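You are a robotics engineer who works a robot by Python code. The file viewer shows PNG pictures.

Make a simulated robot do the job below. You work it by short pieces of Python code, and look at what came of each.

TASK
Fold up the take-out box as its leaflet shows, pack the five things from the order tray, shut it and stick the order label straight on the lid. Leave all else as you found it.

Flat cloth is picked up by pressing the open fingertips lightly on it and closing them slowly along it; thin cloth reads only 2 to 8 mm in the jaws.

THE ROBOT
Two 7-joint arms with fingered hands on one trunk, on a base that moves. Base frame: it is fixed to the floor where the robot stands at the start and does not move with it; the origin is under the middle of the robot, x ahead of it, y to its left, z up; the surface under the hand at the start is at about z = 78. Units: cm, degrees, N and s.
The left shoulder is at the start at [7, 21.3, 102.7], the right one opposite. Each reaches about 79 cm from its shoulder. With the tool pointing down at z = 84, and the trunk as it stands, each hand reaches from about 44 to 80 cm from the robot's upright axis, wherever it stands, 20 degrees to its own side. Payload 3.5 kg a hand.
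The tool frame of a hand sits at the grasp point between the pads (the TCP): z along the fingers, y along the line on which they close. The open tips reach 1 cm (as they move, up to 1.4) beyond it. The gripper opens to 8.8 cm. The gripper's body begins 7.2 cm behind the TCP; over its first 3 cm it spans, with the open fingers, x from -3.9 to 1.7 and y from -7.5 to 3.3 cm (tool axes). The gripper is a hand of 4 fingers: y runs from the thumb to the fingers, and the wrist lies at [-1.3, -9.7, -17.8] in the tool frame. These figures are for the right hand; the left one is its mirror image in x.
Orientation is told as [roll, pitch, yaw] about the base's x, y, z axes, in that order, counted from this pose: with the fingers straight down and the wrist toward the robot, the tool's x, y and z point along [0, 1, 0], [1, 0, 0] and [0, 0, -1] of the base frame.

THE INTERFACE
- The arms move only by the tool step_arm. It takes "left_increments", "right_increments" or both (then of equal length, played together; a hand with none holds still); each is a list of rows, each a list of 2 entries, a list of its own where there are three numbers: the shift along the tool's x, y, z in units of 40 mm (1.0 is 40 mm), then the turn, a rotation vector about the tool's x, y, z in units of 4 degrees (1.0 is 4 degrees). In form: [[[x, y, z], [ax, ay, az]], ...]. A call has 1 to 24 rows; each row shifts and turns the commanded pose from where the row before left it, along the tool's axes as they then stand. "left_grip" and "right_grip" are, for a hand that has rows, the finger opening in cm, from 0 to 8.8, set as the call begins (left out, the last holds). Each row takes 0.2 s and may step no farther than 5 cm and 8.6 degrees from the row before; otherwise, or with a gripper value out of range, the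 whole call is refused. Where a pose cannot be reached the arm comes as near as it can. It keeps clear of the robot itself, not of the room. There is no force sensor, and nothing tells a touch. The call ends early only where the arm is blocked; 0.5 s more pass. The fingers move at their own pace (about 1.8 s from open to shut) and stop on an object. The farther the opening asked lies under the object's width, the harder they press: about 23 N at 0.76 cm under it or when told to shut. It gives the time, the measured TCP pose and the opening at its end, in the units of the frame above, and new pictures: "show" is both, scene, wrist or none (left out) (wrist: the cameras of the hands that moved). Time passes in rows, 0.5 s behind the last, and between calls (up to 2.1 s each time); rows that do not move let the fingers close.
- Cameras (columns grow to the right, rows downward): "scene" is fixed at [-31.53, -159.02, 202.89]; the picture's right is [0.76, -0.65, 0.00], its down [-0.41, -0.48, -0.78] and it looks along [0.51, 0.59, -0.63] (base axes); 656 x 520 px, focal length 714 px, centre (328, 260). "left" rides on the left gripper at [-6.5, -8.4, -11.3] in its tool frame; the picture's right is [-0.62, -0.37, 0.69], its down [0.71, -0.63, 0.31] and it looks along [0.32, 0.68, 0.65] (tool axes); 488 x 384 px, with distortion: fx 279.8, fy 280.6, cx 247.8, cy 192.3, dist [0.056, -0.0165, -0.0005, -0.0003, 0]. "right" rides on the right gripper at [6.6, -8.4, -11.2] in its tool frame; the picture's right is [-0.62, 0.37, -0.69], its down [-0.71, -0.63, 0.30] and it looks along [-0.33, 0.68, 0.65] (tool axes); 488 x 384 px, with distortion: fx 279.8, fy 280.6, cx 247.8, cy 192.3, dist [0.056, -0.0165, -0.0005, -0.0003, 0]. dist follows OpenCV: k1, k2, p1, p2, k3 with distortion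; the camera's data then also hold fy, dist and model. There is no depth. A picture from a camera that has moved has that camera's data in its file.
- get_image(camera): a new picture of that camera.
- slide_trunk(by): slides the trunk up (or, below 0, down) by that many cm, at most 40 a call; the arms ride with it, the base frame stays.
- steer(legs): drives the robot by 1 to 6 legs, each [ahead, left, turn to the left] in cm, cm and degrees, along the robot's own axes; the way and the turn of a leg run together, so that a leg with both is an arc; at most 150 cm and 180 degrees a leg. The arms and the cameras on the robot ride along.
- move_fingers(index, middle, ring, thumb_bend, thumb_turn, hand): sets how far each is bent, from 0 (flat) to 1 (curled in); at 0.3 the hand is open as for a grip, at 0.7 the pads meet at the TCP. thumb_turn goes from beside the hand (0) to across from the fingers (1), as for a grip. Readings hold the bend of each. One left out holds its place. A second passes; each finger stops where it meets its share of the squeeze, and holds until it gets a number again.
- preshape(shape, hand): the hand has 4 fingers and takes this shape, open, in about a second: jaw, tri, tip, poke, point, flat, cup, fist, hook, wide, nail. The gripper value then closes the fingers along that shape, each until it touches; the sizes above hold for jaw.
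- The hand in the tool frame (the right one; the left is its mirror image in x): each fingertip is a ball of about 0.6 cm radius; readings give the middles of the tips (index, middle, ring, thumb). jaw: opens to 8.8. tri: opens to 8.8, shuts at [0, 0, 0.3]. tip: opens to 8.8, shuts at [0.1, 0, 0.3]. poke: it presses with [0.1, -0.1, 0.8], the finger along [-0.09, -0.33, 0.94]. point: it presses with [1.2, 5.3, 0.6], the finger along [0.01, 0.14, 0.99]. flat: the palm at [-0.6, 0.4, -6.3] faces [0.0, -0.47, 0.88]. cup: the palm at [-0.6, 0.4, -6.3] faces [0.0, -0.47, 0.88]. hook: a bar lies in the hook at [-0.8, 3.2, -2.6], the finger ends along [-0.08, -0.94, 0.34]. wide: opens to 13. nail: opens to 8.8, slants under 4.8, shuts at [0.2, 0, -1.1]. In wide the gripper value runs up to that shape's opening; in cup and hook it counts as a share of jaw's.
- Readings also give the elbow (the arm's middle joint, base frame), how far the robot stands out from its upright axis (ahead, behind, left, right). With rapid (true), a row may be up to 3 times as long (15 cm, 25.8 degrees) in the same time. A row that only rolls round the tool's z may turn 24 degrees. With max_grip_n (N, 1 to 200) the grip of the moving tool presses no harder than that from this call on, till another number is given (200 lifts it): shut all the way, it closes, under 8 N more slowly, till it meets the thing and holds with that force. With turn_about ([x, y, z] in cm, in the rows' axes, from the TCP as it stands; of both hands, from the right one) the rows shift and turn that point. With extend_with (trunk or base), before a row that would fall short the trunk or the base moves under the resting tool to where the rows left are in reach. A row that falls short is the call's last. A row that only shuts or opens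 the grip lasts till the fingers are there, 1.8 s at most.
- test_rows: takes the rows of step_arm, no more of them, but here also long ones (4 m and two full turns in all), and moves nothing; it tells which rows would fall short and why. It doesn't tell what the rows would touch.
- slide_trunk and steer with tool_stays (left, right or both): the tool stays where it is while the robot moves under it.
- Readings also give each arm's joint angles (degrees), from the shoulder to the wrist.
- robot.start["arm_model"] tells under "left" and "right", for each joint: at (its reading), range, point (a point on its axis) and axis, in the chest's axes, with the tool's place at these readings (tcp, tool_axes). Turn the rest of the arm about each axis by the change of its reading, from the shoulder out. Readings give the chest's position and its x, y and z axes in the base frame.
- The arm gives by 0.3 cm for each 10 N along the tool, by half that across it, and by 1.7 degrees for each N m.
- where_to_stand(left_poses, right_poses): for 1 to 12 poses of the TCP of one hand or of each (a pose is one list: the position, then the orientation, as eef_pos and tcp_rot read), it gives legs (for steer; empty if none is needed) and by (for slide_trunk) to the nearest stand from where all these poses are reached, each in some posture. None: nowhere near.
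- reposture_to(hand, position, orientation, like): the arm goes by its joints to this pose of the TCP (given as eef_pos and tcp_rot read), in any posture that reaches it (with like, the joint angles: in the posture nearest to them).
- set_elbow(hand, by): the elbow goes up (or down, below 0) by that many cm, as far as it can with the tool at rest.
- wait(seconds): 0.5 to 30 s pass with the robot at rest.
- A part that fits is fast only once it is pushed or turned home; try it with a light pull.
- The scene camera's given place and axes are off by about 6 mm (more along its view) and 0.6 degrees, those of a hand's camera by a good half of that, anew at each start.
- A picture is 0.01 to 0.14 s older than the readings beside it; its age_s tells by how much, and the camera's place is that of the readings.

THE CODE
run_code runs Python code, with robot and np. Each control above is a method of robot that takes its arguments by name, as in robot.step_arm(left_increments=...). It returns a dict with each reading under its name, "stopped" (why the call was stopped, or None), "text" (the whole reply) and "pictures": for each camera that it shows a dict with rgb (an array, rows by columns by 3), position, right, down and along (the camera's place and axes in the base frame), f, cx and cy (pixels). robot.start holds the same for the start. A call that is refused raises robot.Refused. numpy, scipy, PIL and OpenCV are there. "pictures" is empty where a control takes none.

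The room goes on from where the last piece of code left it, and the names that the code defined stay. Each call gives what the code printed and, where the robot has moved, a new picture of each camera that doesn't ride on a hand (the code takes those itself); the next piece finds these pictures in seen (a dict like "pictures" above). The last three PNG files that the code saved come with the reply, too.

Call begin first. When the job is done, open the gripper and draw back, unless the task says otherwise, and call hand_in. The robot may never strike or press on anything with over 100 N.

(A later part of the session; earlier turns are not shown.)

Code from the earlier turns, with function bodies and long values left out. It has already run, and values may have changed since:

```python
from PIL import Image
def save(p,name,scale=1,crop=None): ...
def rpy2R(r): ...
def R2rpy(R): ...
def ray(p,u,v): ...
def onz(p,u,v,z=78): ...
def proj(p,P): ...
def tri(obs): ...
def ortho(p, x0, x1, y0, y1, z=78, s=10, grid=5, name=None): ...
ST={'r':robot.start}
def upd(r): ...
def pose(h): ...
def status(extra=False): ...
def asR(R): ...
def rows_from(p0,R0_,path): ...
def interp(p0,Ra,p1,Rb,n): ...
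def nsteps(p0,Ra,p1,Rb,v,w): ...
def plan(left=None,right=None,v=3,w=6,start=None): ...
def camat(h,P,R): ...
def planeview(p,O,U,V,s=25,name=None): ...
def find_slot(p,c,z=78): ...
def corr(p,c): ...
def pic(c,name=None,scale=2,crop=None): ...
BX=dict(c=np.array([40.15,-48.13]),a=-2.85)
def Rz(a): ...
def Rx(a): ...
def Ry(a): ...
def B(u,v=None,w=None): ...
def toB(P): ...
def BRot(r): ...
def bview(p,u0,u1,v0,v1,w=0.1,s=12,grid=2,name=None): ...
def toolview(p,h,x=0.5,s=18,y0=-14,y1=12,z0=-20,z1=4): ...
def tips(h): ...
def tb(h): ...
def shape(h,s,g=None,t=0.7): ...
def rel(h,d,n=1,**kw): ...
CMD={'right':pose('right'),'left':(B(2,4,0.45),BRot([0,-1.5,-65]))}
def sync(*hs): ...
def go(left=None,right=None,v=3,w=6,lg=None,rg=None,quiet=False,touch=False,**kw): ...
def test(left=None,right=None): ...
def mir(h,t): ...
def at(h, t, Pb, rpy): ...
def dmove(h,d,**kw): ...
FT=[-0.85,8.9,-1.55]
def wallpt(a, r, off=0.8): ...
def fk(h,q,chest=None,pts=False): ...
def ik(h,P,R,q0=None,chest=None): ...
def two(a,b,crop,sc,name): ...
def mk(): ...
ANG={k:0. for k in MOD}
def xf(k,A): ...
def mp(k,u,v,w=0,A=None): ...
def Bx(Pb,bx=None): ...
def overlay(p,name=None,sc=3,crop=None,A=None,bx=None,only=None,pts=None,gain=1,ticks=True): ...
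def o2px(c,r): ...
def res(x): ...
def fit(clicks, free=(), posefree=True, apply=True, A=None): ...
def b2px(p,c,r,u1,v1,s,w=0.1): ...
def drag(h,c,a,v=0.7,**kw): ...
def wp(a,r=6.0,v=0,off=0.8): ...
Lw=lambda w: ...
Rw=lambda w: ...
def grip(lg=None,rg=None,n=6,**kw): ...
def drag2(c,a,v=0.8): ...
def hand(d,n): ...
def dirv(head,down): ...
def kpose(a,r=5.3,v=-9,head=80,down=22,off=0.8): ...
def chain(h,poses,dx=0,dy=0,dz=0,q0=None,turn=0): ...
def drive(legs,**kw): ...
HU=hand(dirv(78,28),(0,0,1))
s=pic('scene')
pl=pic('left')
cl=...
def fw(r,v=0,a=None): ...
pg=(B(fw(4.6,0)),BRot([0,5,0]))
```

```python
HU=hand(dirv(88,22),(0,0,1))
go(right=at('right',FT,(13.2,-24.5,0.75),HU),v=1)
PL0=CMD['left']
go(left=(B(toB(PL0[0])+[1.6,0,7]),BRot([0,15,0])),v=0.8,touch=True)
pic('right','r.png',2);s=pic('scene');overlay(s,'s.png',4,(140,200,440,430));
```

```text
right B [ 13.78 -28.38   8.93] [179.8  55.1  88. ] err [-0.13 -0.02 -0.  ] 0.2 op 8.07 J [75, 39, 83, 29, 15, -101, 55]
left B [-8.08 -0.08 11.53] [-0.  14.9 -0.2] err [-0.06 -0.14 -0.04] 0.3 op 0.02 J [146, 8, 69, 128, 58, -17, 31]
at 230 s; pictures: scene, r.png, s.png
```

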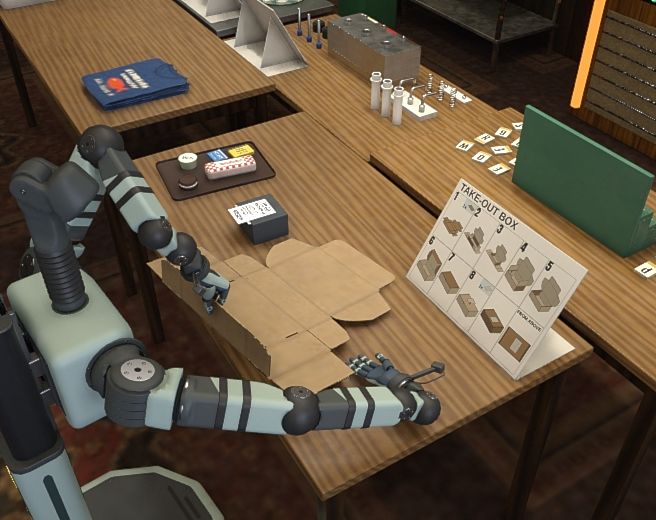

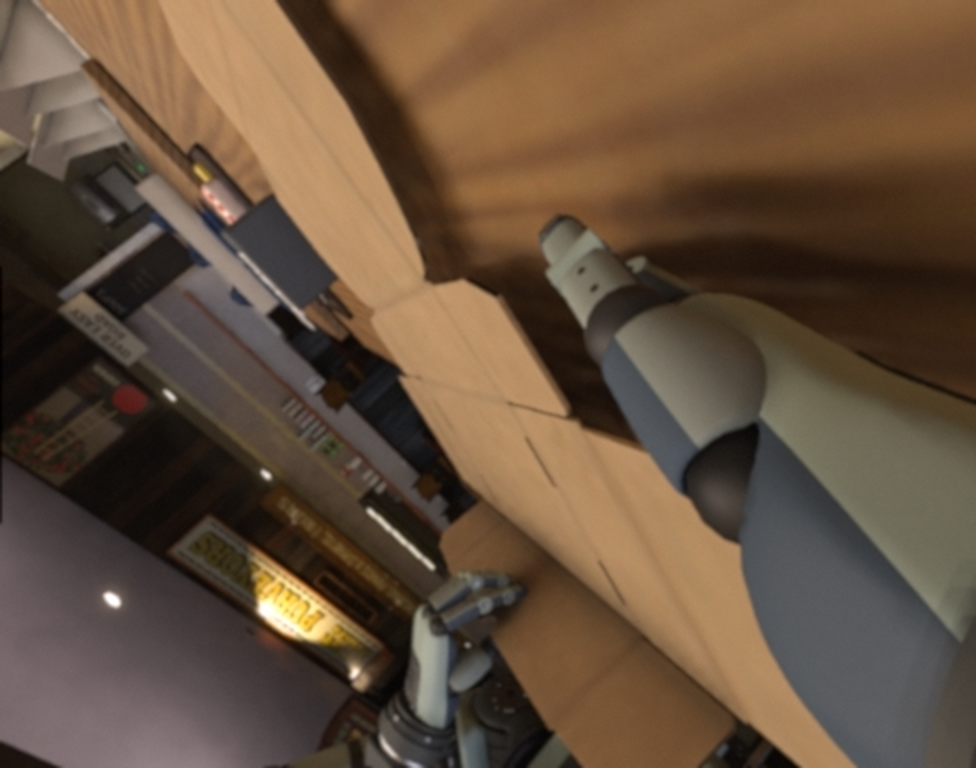

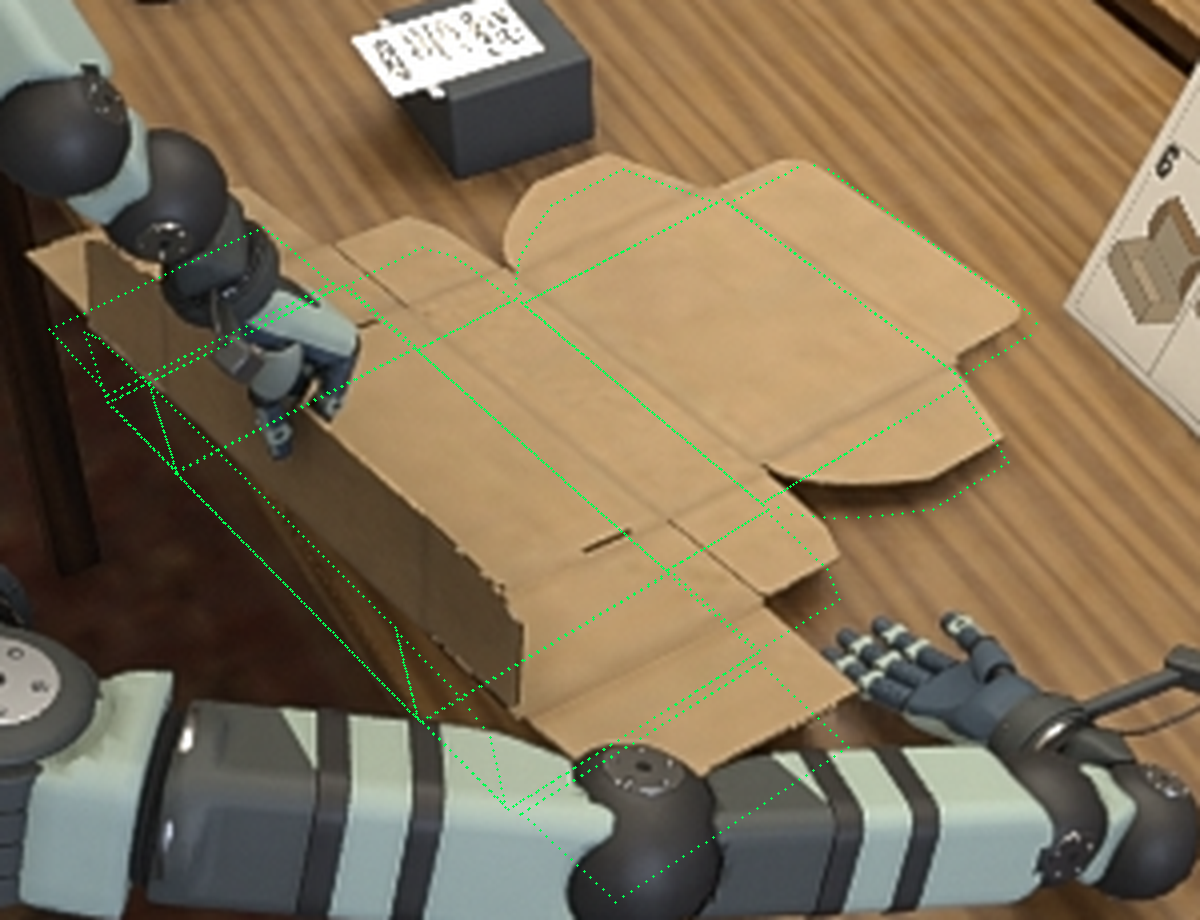

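```python
go(left=(B(toB(PL0[0])+[2.4,0,10]),BRot([0,17,0])),v=0.8,touch=True)
HU=hand(dirv(85,21),(0,0,1))
go(right=[at('right',FT,(14.2,-20,0.9),HU),at('right',FT,(14.4,-8.5,0.9),HU)],v=0.8,touch=True)
pic('right','r.png',1.5);s=pic('scene');overlay(s,'s.png',4,(140,200,440,430));
```

```text
left B [-7.17 -0.12 14.46] [-0.1 17.   0.1] err [ 0.04 -0.17 -0.11] 0.1 op 0.06 J [147, 10, 70, 123, 60, -24, 25]
right B [ 15.09 -12.71   8.99] [179.7  54.9  84.6] err [ 0.19 -0.18 -0.02] 0.9 op 0.0 J [67, 40, 104, 62, 28, -64, 50]
at 236 s; pictures: scene, r.png, s.png
```

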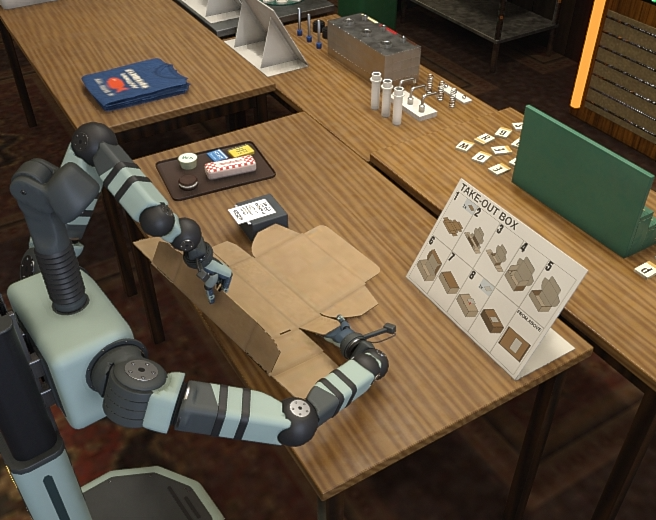

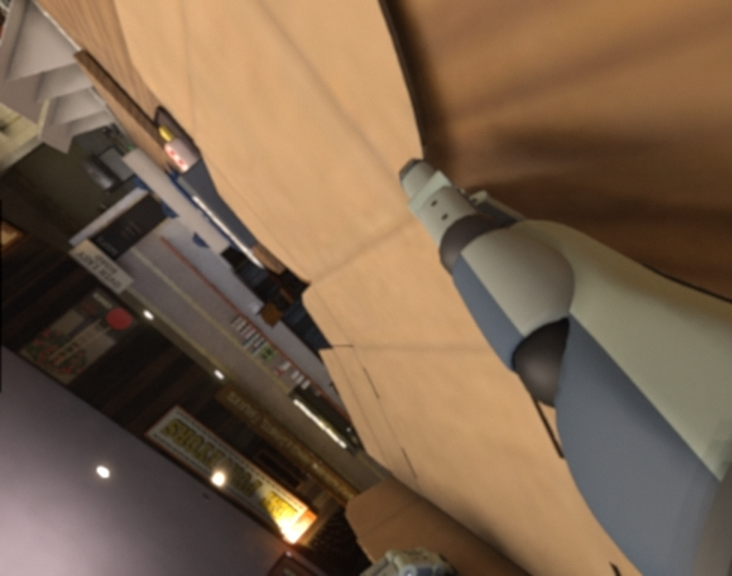

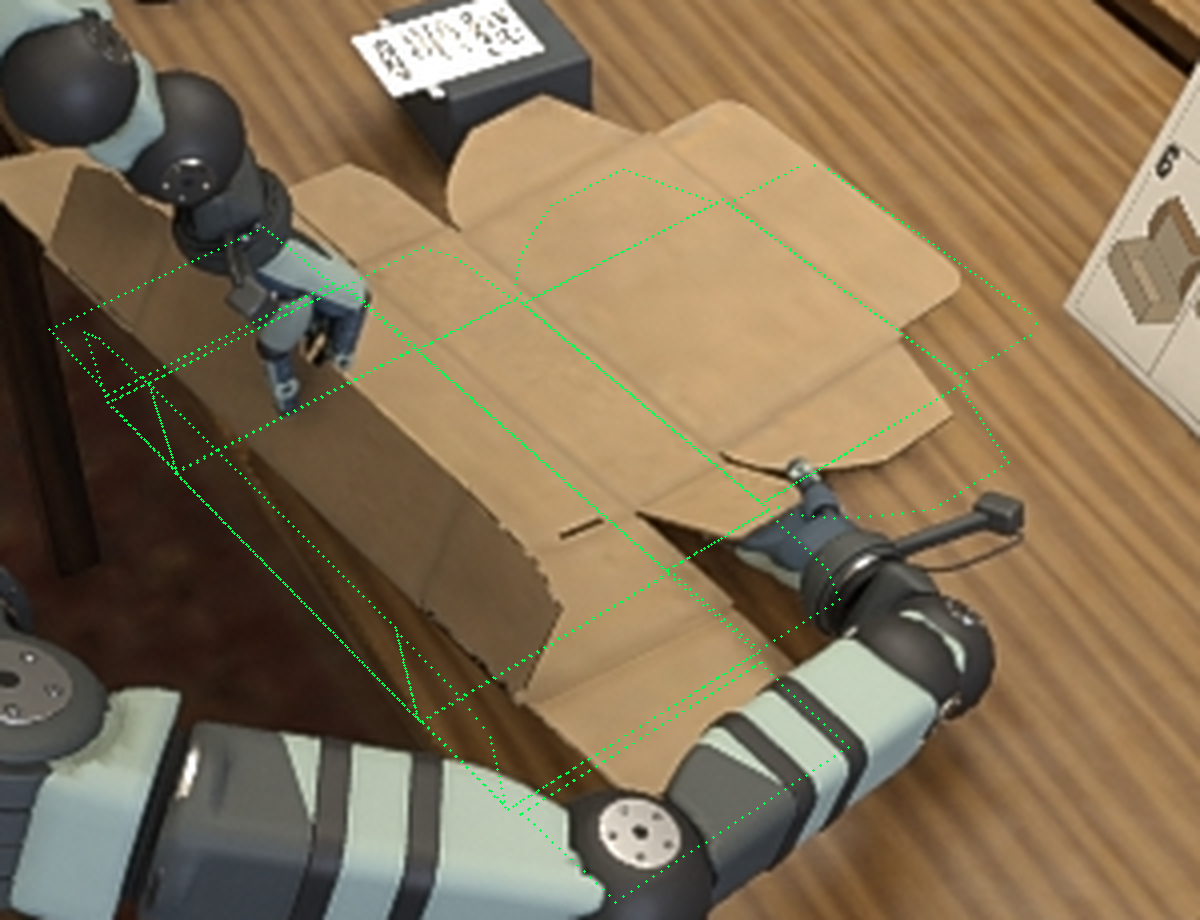

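```python
go(right=at('right',FT,(14.2,-13,0.9),HU),v=0.8,touch=True)
go(left=(B(toB(PL0[0])+[0.0,-1.0,0.3]),BRot([0,5,-3])),v=0.8,touch=True)
pr=pic('right','r.png',1.5);pl=pic('left');s=pic('scene');overlay(s,'s.png',4,(140,200,440,430));overlay(pl,'l.png',1.5);
```

```text
right B [ 14.8  -17.27   8.88] [-179.9   54.4   85.2] err [ 0.1  -0.24 -0.13] 0.4 op 0.0 J [69, 43, 101, 57, 28, -72, 49]
left B [-9.66 -0.94  5.06] [-0.1  5.4 -2.9] err [-0.04  0.01  0.19] 0.4 op 0.09 J [141, -5, 67, 137, 59, 4, 47]
at 241 s; pictures: scene, r.png, s.png, l.png
```

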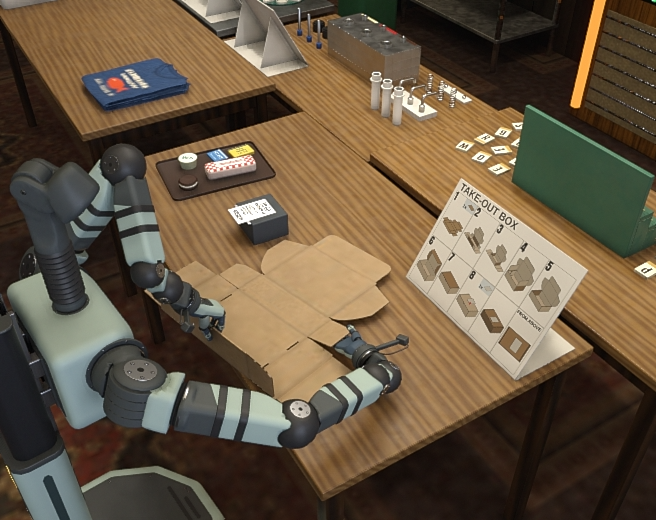

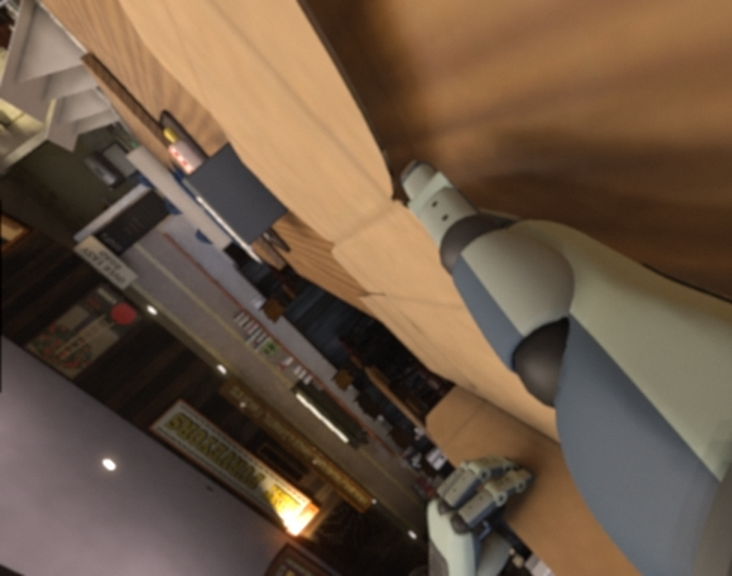

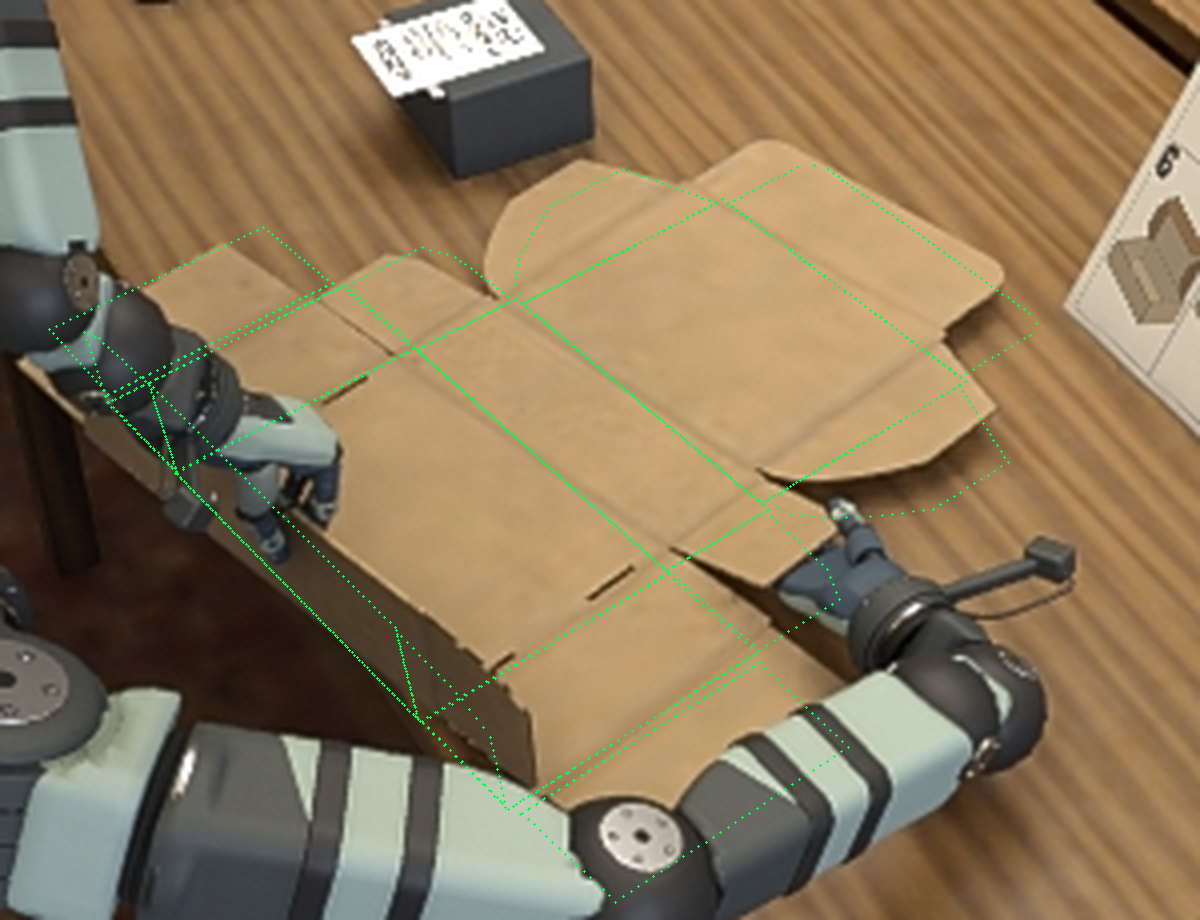

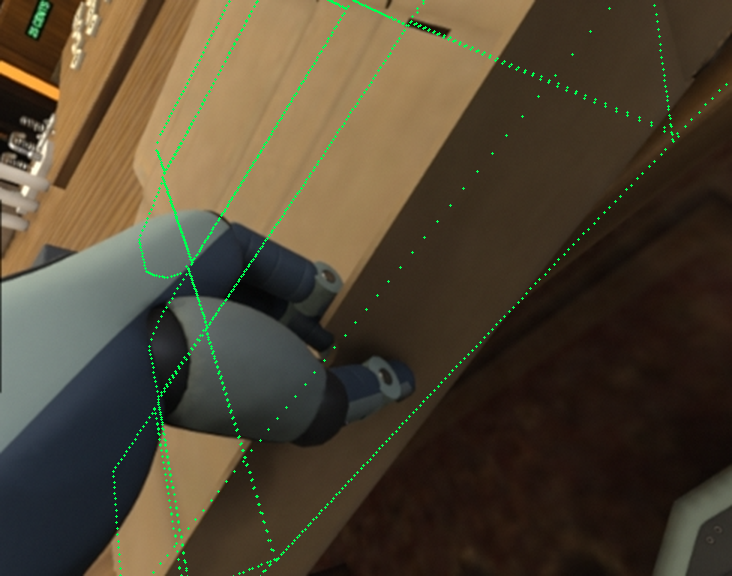

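```python
grip(lg=5,n=5)
dmove('left',[0,0,9],v=2)
shape('left','wide',12.0,0)
go(left=[(B(0,-2,14),BRot([0,0,-79])),(B(0,-2,2.5),BRot([0,0,-79]))],v=2.5)
go(left=(B(0,-2,-0.2),BRot([0,0,-79])),v=0.4,touch=True)
go(left=(B(0,-2,-1.1),BRot([0,0,-79])),v=0.3,touch=True);print(tb('left'),tb('right'))
pr=pic('right','r.png',1.5);pl=pic('left');s=pic('scene');bview(s,-16,48,-36,36,0.0,13,4,'a.png');overlay(pl,'l.png',2);
```

```text
open 4.77 0.0 None
left B [-9.41 -1.16 13.83] [ 0.   5.3 -3.1] err [ 0.21 -0.21 -0.04] 0.3 op 4.77 J [152, 5, 75, 134, 60, -13, 38]
left B [ 0.14 -2.03  2.49] [ -0.1   0.1 -78.8] err [ 0.14 -0.03 -0.01] 0.2 op 12.06 J [117, 27, 56, 114, 25, -7, -76]
left B [-0.03 -2.04  0.17] [  0.1  -0.6 -78.9] err [-0.03 -0.04  0.37] 0.6 op 12.09 J [114, 26, 54, 113, 22, -4, -78]
left B [ 0.19 -2.28 -0.28] [  0.4  -1.1 -79.1] err [ 0.19 -0.28  0.82] 1.2 op 12.14 J [113, 26, 54, 113, 21, -3, -79]
[[ 0.97 -8.78  0.64]
 [ 2.47 -8.55  0.64]
 [ 3.74 -8.31  0.85]
 [-1.06  4.36  0.5 ]] [[ 16.04 -14.29   0.89]
 [ 14.17 -13.24   0.37]
 [ 12.33 -13.75   0.97]
 [ 18.08 -18.02   2.6 ]]
at 256 s; pictures: scene, r.png, a.png, l.png
```

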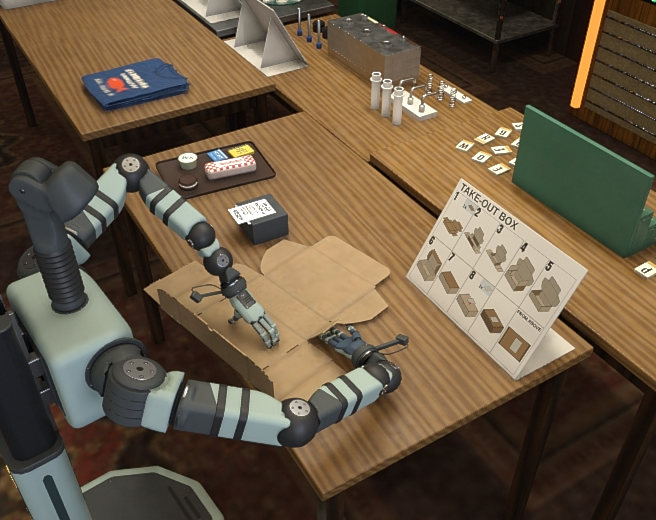

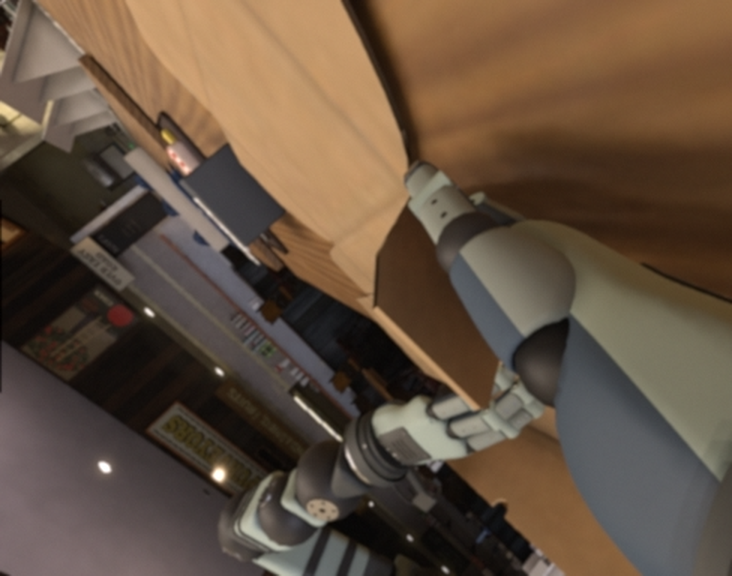

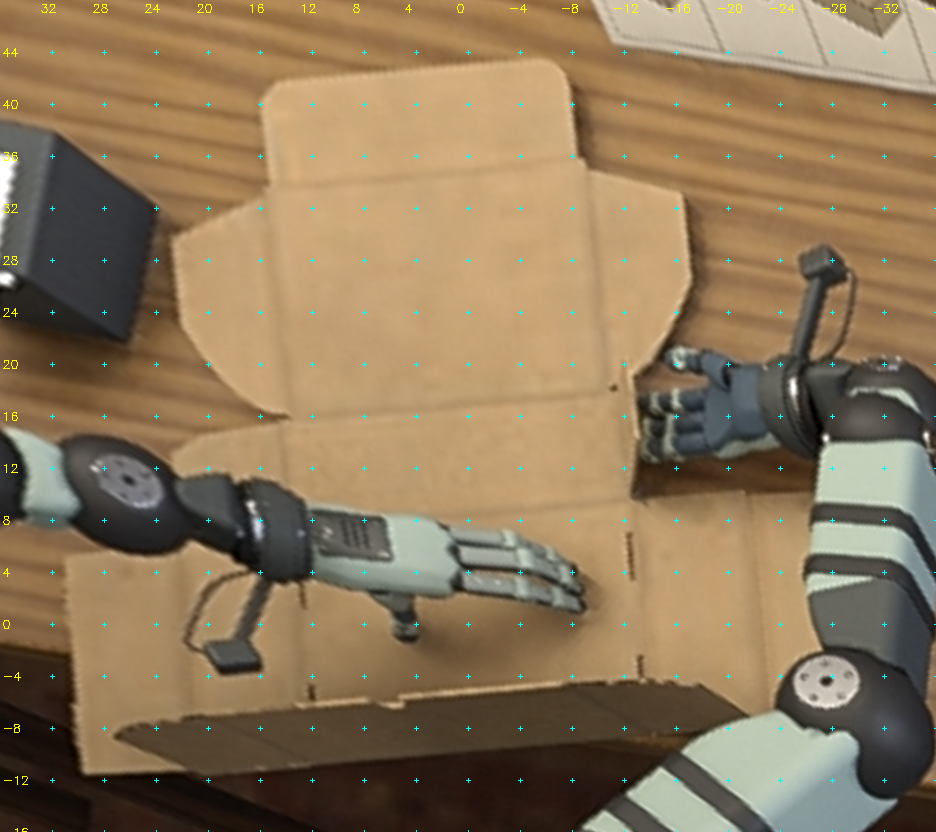

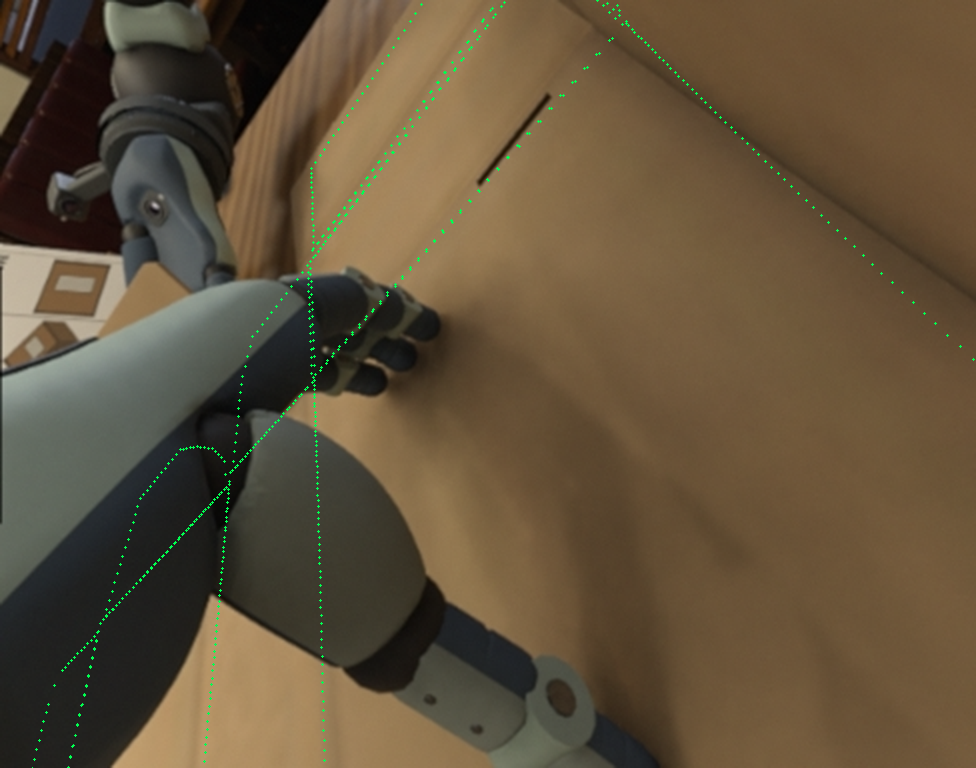

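```python
cl=[(s,'floor',*uv,*b2px(s,*c,48,36,13,0)) for uv,c in [((4.8,-12.72),(630,555)),((8.35,30.5),(65,558)),((-8.35,30.5),(83,772))]]
cl+=[(s,'eFL',-15.6,21.6,*b2px(s,113,735,48,36,13,0)),(pl,'floor',-4.8,-12.72,514/2,140/2),(s,'DR',31.4,-19.6,*b2px(s,683,195,48,36,13,0)),(s,'DL',31.4,19.6,*b2px(s,173,240,48,36,13,0)),(s,'F',-16.5,0,*b2px(s,392,704,48,36,13,0))]
fit(cl,['F','K'])
dmove('left',[0,0,5],v=1)
go(left=[(B(2.5,15,12),BRot([0,0,-80])),(B(3,20.5,3),BRot([0,0,-80]))],v=2)
go(left=(B(3,20.5,-0.9),BRot([0,0,-80])),v=0.4,touch=True);print(tb('left'),tb('right'))
pr=pic('right','r.png',1.5);s=pic('scene');overlay(s,'s.png',4,(140,200,440,430));
```

```text
{'c': array([ 33.08, -51.25]), 'a': np.float64(4.433494314256398)} {'F': np.float64(91.1), 'K': np.float64(2.4)} res [ 0.2  0.9  0.5  0.7 -0.1  1.2 -0.3 -0.1  1.   1.   0.1  0.2  0.1 -0.2  0.6  0.7]
left B [ 0.32 -1.7   3.99] [ -0.1   0.1 -84.1] err [-0.25 -0.1   0.09] 0.3 op 12.31 J [119, 27, 57, 114, 26, -9, -75]
left B [ 3.05 20.5   2.94] [ -0.   -0.3 -80.1] err [ 0.05 -0.   -0.06] 0.3 op 12.31 J [132, 64, 40, 117, 36, -23, -104]
left B [ 3.1  20.38 -0.23] [  0.3  -0.7 -80.2] err [ 0.1  -0.12  0.67] 0.8 op 12.3 J [126, 63, 39, 116, 30, -20, -107]
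[[ 3.71 14.09  0.56]
 [ 5.07 14.03  0.69]
 [ 6.53 14.28  0.85]
 [ 1.9  26.9   0.56]] [[ 15.61 -15.04   1.19]
 [ 13.89 -13.84   0.86]
 [ 11.98 -14.31   1.14]
 [ 17.33 -18.94   2.86]]
at 264 s; pictures: scene, r.png, s.png
```

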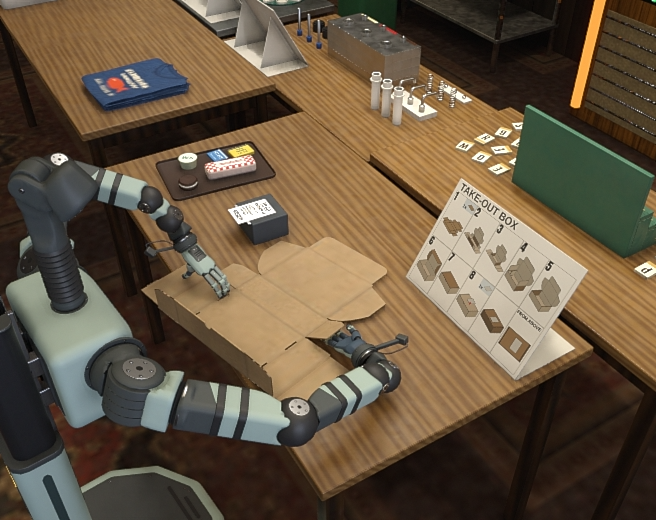

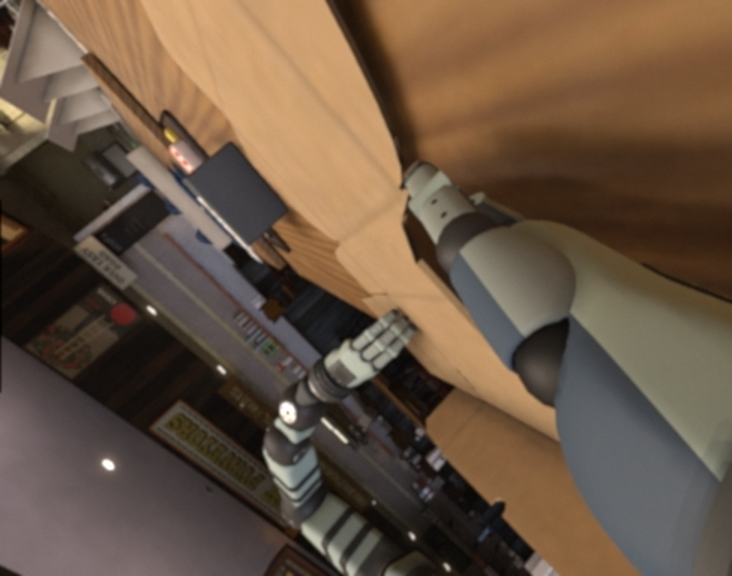

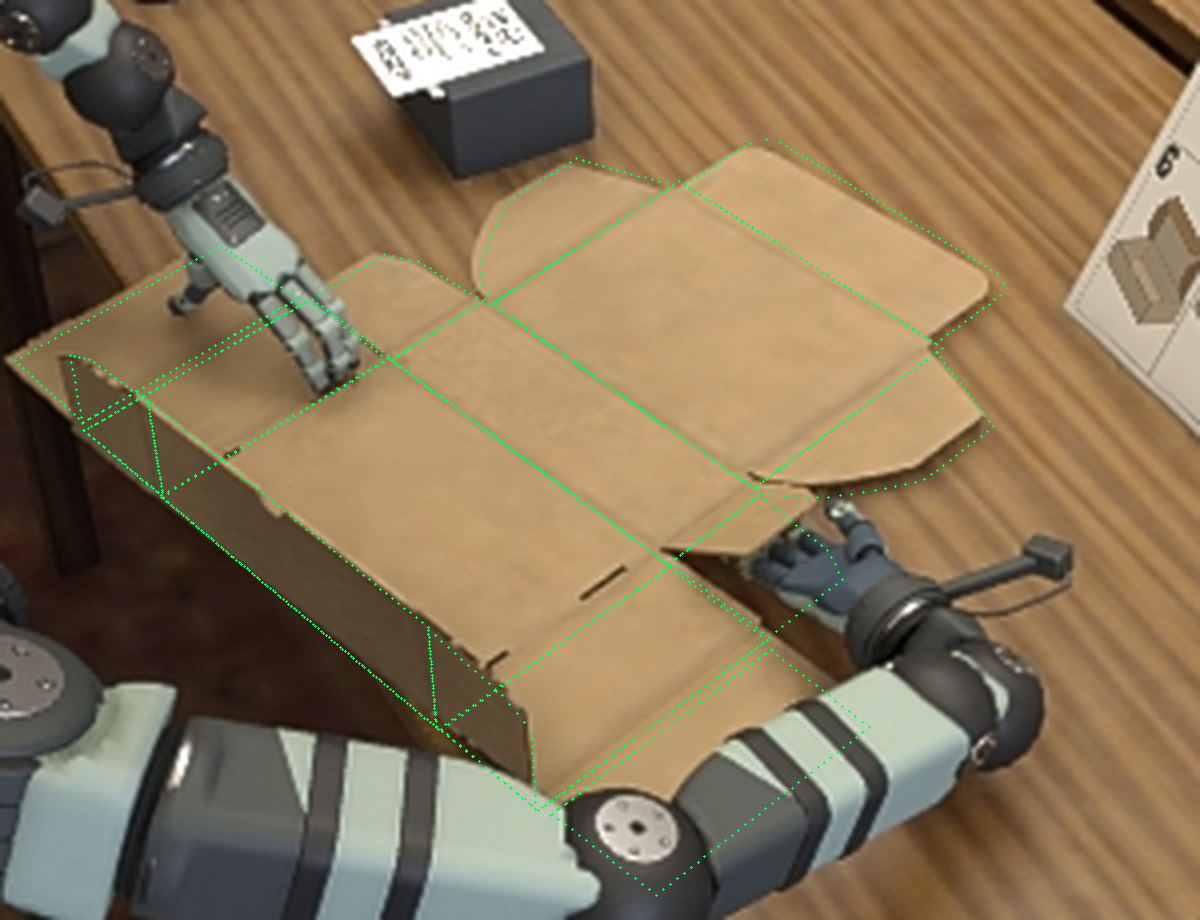

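```python
BX.update(c=np.array([32.8,-51.0]),a=4.6)
t=np.radians(-9)
HU=hand(dirv(83,21),(-np.sin(t),0,np.cos(t)))
go(right=[at('right',FT,(14.2,-14.2,0.7),HU),at('right',FT,(14.6,-9.3,0.7),HU)],v=0.5,w=3,touch=True);print(tb('right'))
pr=pic('right','r.png',1.5);s=pic('scene');overlay(s,'s.png',4,(140,200,440,430));
```

```text
right B [ 15.92 -13.62   8.44] [-165.4   54.3   91.6] err [-0.03 -0.07 -0.16] 1.0 op 0.0 J [68, 38, 104, 57, 31, -65, 55]
[[ 16.3  -10.74   0.5 ]
 [ 14.51  -9.59   0.29]
 [ 12.34 -10.06   0.74]
 [ 18.23 -14.67   1.87]]
at 267 s; pictures: scene, r.png, s.png
```

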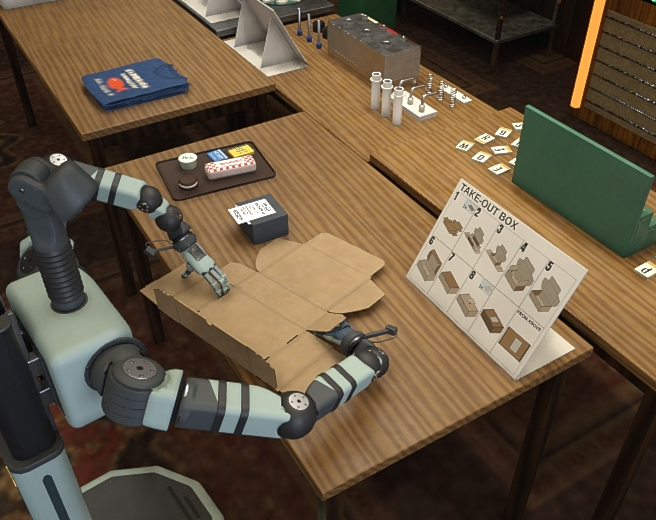

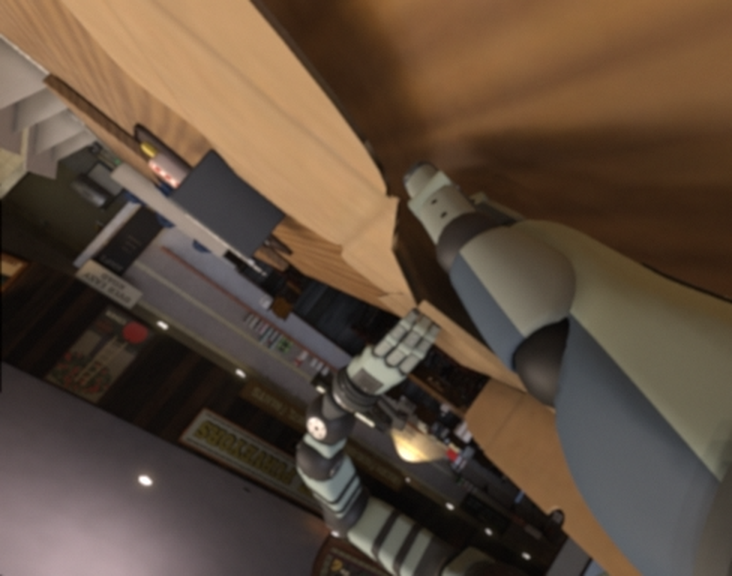

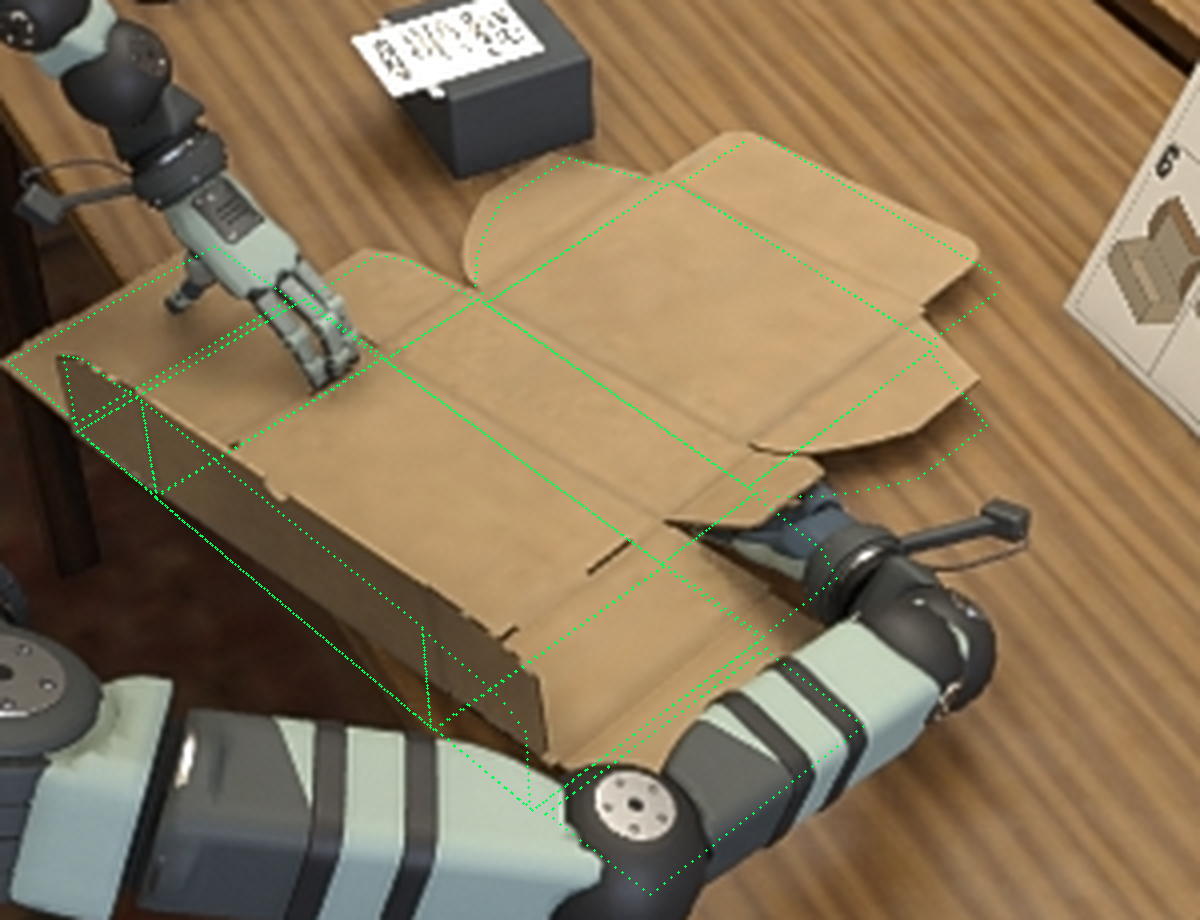

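```python
go(right=kpose(20,5.7,-9.3,85,18),v=0.5,w=3,touch=True)
dmove('left',[0,0,6],v=1)
go(left=[(B(1,10,11),BRot([0,0,-82])),(B(1,-2,6),BRot([0,0,-82]))],v=2)
go(left=(B(1,-2,-1.1),BRot([0,0,-82])),v=0.4,touch=True);print(tb('left'),tb('right'))
pl=pic('left');overlay(pl,'l.png',1.5);s=pic('scene');overlay(s,'s.png',4,(140,170,440,430),A=dict(ANG,K=30));
```

```text
right B [ 13.2  -13.68   8.91] [149.4  48.7  67.7] err [ 0.26 -0.1  -0.08] 0.8 op 0.0 J [73, 31, 88, 44, 16, -86, 37]
left B [ 3.27 20.21  5.29] [  0.1   0.2 -80. ] err [-0.05 -0.    0.19] 0.3 op 11.91 J [136, 64, 42, 118, 39, -25, -102]
left B [ 1.01 -2.02  5.89] [  0.1   0.1 -82. ] err [ 0.01 -0.02 -0.11] 0.1 op 11.91 J [122, 27, 58, 115, 27, -9, -71]
left B [ 1.15 -2.13 -0.31] [  0.6  -1.  -81.7] err [ 0.15 -0.13  0.79] 1.2 op 12.1 J [113, 26, 55, 113, 22, -2, -77]
[[ 1.58 -8.71  0.64]
 [ 3.02 -8.63  0.59]
 [ 4.42 -8.31  0.82]
 [ 0.2   4.53  0.53]] [[ 16.64 -10.46   1.4 ]
 [ 14.93  -9.56   0.6 ]
 [ 13.07 -10.3    0.29]
 [ 18.41 -13.68   4.07]]
at 279 s; pictures: scene, l.png, s.png
```

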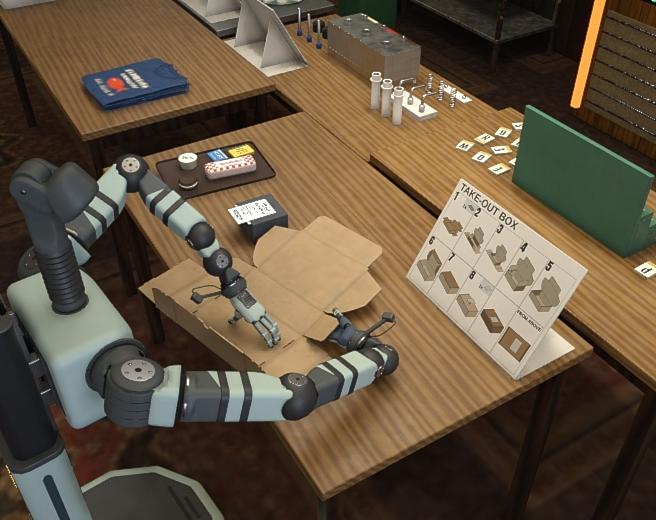

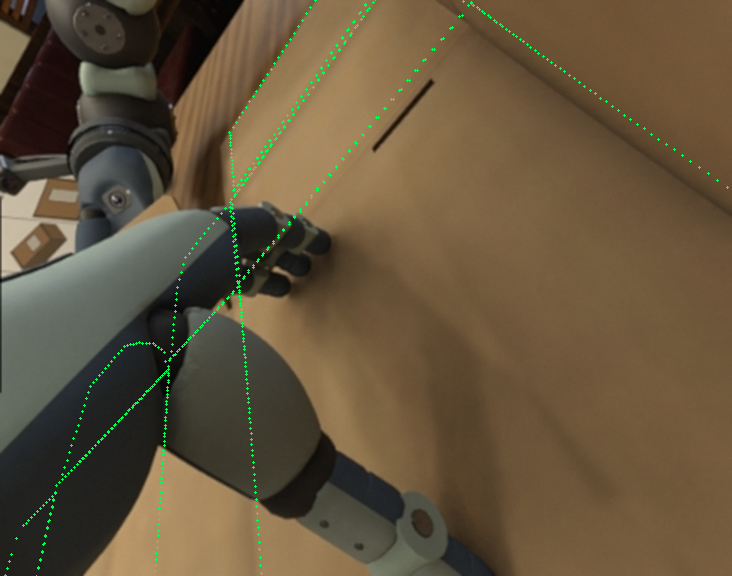

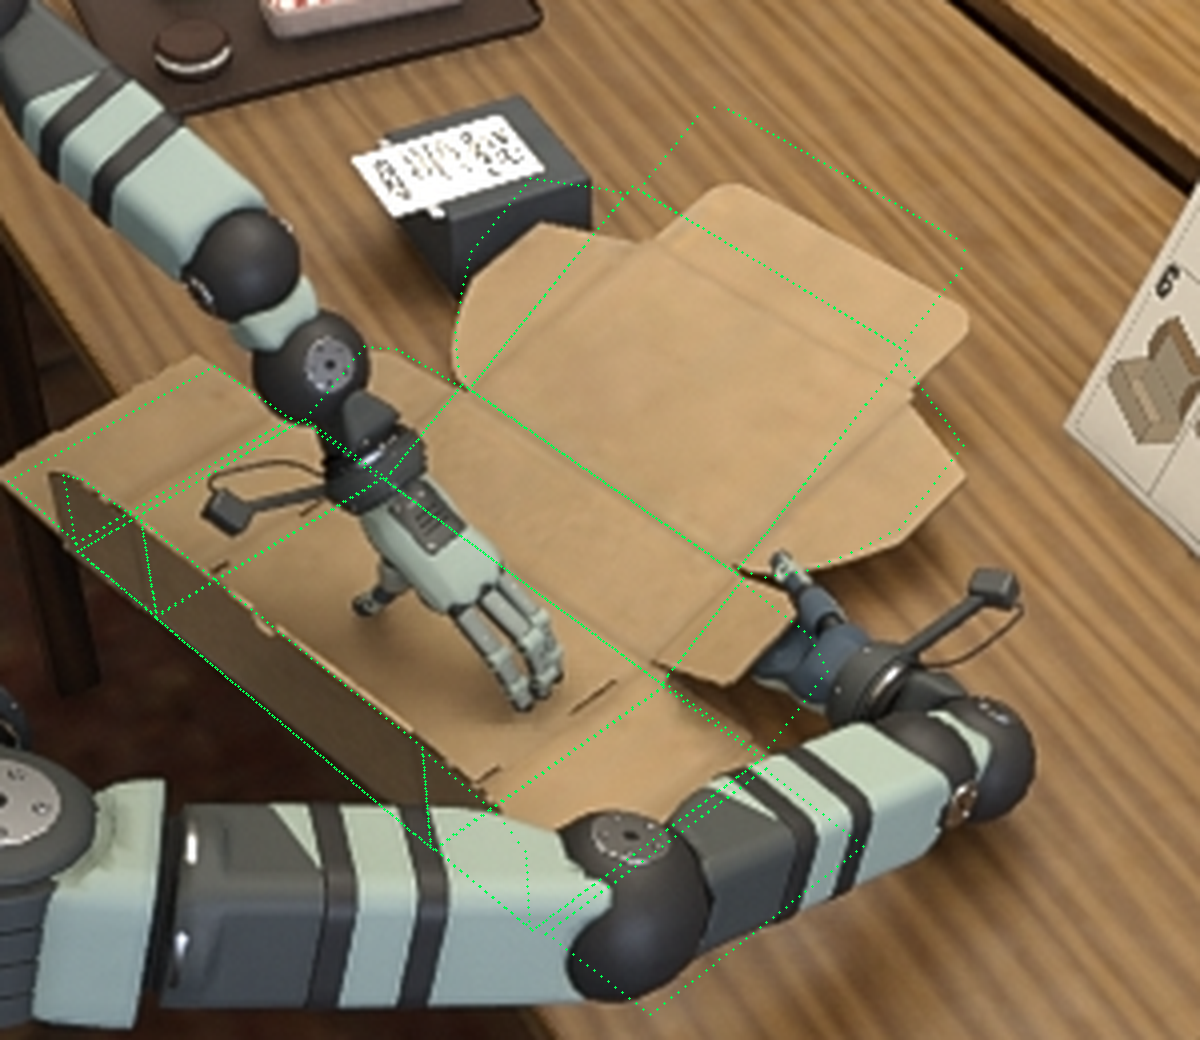

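```python
cl=[(s,'floor',4.8,-12.72,140+594/4,170+696/4),(s,'floor',-8.35,30.5,140+0/4,170+472/4),(s,'floor',8.35,30.5,140+197/4,170+356/4),(pl,'floor',-4.8,-12.72,403/1.5,115/1.5),(s,'eFL',-15.6,21.6,140+50/4,170+472/4),(s,'DR',31.4,-19.6,140+965/4,170+476/4),(s,'DL',31.4,19.6,140+541/4,170+224/4),(s,'K',17.2,12.6,140+470/4,170+392/4)]
fit(cl,['F','K','lid'])
r=upd(robot.move_fingers(thumb_turn=0.25,hand='right'));print(tb('right'))
go(right=[kpose(a,5.6,-9.3,85,d) for a,d in((28,16),(38,13),(50,11),(62,10))],v=0.5,w=3,touch=True);print(tb('right'))
s=pic('scene');overlay(s,'s.png',4,(140,150,440,430),A=dict(ANG,K=62,lid=-5));
```

```text
{'c': array([ 32.93, -49.89]), 'a': np.float64(5.391166658346629)} {'F': np.float64(89.0), 'K': np.float64(14.9), 'lid': np.float64(-0.5)} res [ 0.2  1.6 -1.2  0.5  0.7  0.5  0.   0.4 -0.4 -0.8  0.8  0.7  0.3 -1.3 -1.5  0.4]
[[ 16.37 -11.81   1.65]
 [ 14.59 -10.8    0.83]
 [ 12.74 -11.66   0.29]
 [ 18.03 -14.91   4.35]]
right B [  7.3  -14.97   9.1 ] [107.2  23.7  52.5] err [ 0.46 -0.24 -0.12] 1.0 op 2.9 J [76, 32, 80, 48, -6, -93, 14]
[[ 14.01 -10.46   6.16]
 [ 12.99  -9.75   4.09]
 [ 11.9  -10.71   2.99]
 [ 14.01 -13.59   9.04]]
at 284 s; pictures: scene, s.png
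```

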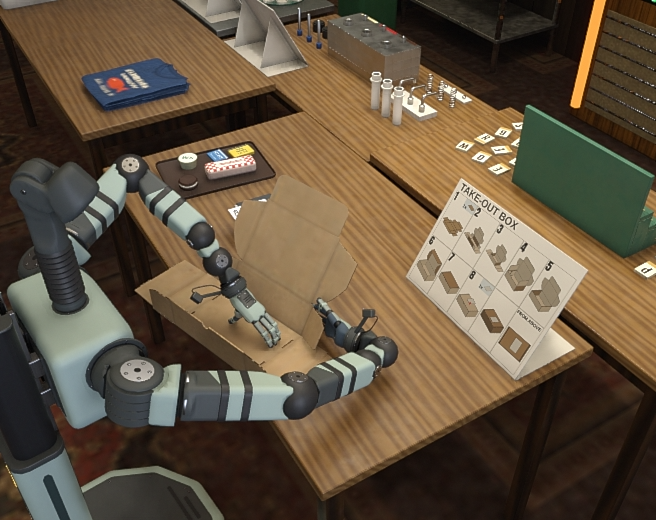

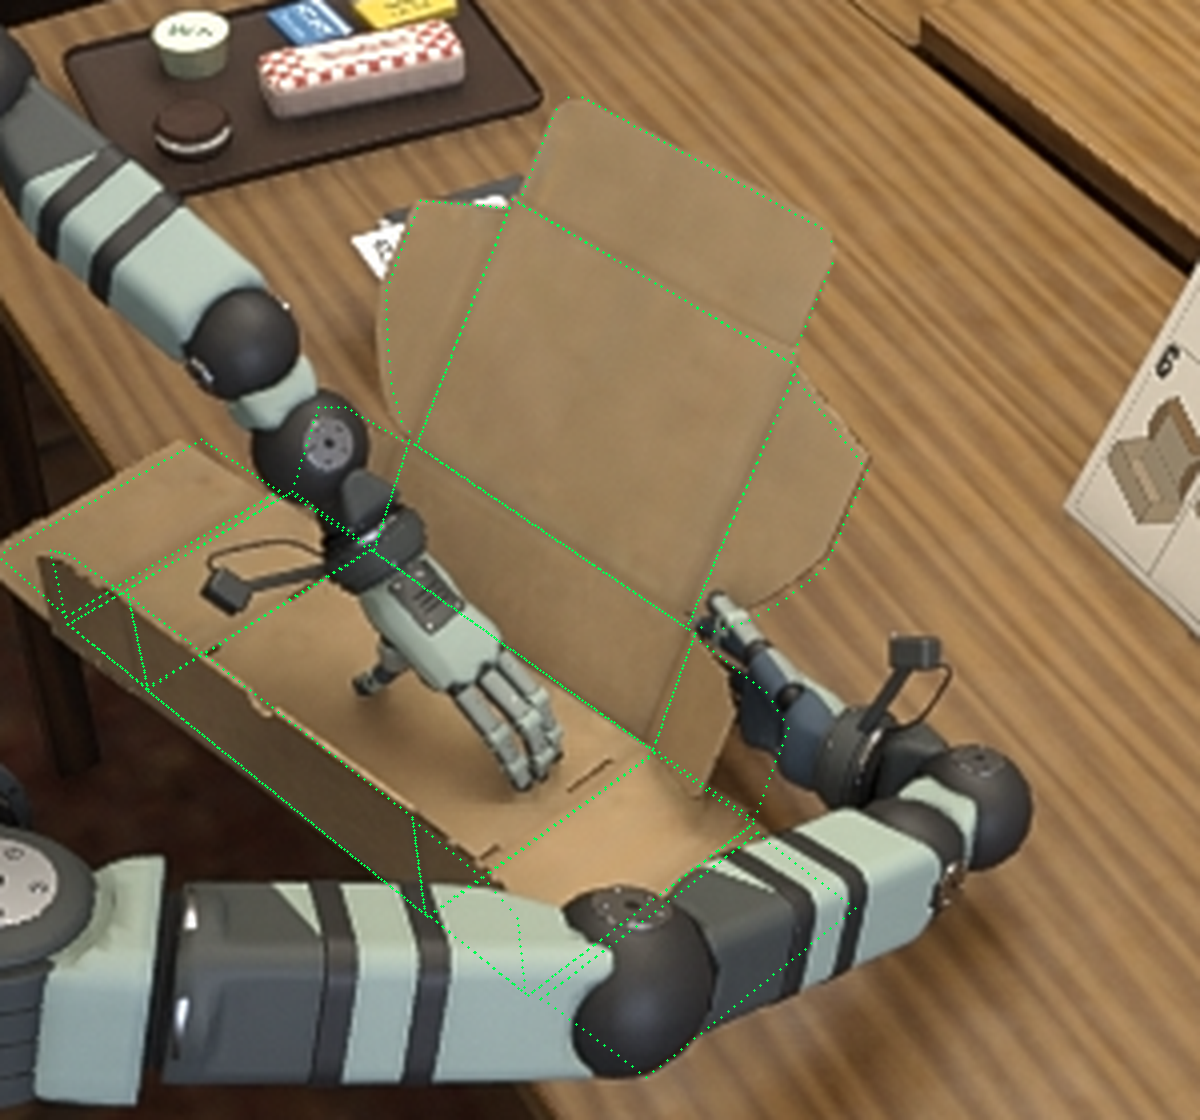

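```python
BX['c']=BX['c']+np.array([-0.4,0.4])
go(right=[kpose(a,5.6,-9.0,85,d,off=0.5) for a,d in((72,10),(84,10))],v=0.5,w=3,touch=True);print(tb('right'))
s1=pic('scene')
go(right=[kpose(70,5.8,-12,85,10),kpose(55,6.2,-17,85,12),kpose(50,7.5,-25,80,14)],v=1,w=4)
go(right=at('right',FT,(8,-28,14),hand(dirv(55,15),(-1,0,0))))
s=pic('scene');pr=pic('right')
Image.fromarray(np.hstack([overlay(s1,None,3,(140,140,420,430),A=dict(ANG,K=82,lid=0)),overlay(s,None,3,(140,140,420,430),A=dict(ANG,K=45,lid=-3,eKR=30))])).save('s.png')
overlay(pr,'r.png',2,A=dict(ANG,K=45,lid=-3,eKR=30));
```

```text
right B [  3.93 -14.89   8.09] [88.1 11.2 50.5] err [ 0.32 -0.17  0.05] 1.0 op 2.92 J [83, 37, 67, 62, -19, -86, 0]
[[ 10.97  -9.98   7.68]
 [ 10.75  -9.33   5.42]
 [ 10.51 -10.38   3.78]
 [ 10.02 -13.13  10.54]]
STOPPED None ['right hand out of reach, approached as far as the arm can: row 14 (row 14: joint 6 at its end (1 is at the shoulder); short by 1.0 cm and 1.0 degrees)']
right B [  8.58 -25.09  10.54] [113.5  30.2  50.7] err [-0.78  4.42 -0.62] 3.5 op 2.83 J [72, 26, 88, 17, -12, -115, 29]
right B [ -0.85 -29.75  15.44] [73.4  6.7 22.5] err [-0.06 -0.02 -0.02] 0.4 op 2.83 J [125, 54, 6, 77, -71, -62, 27]
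at 293 s; pictures: scene, s.png, r.png
```

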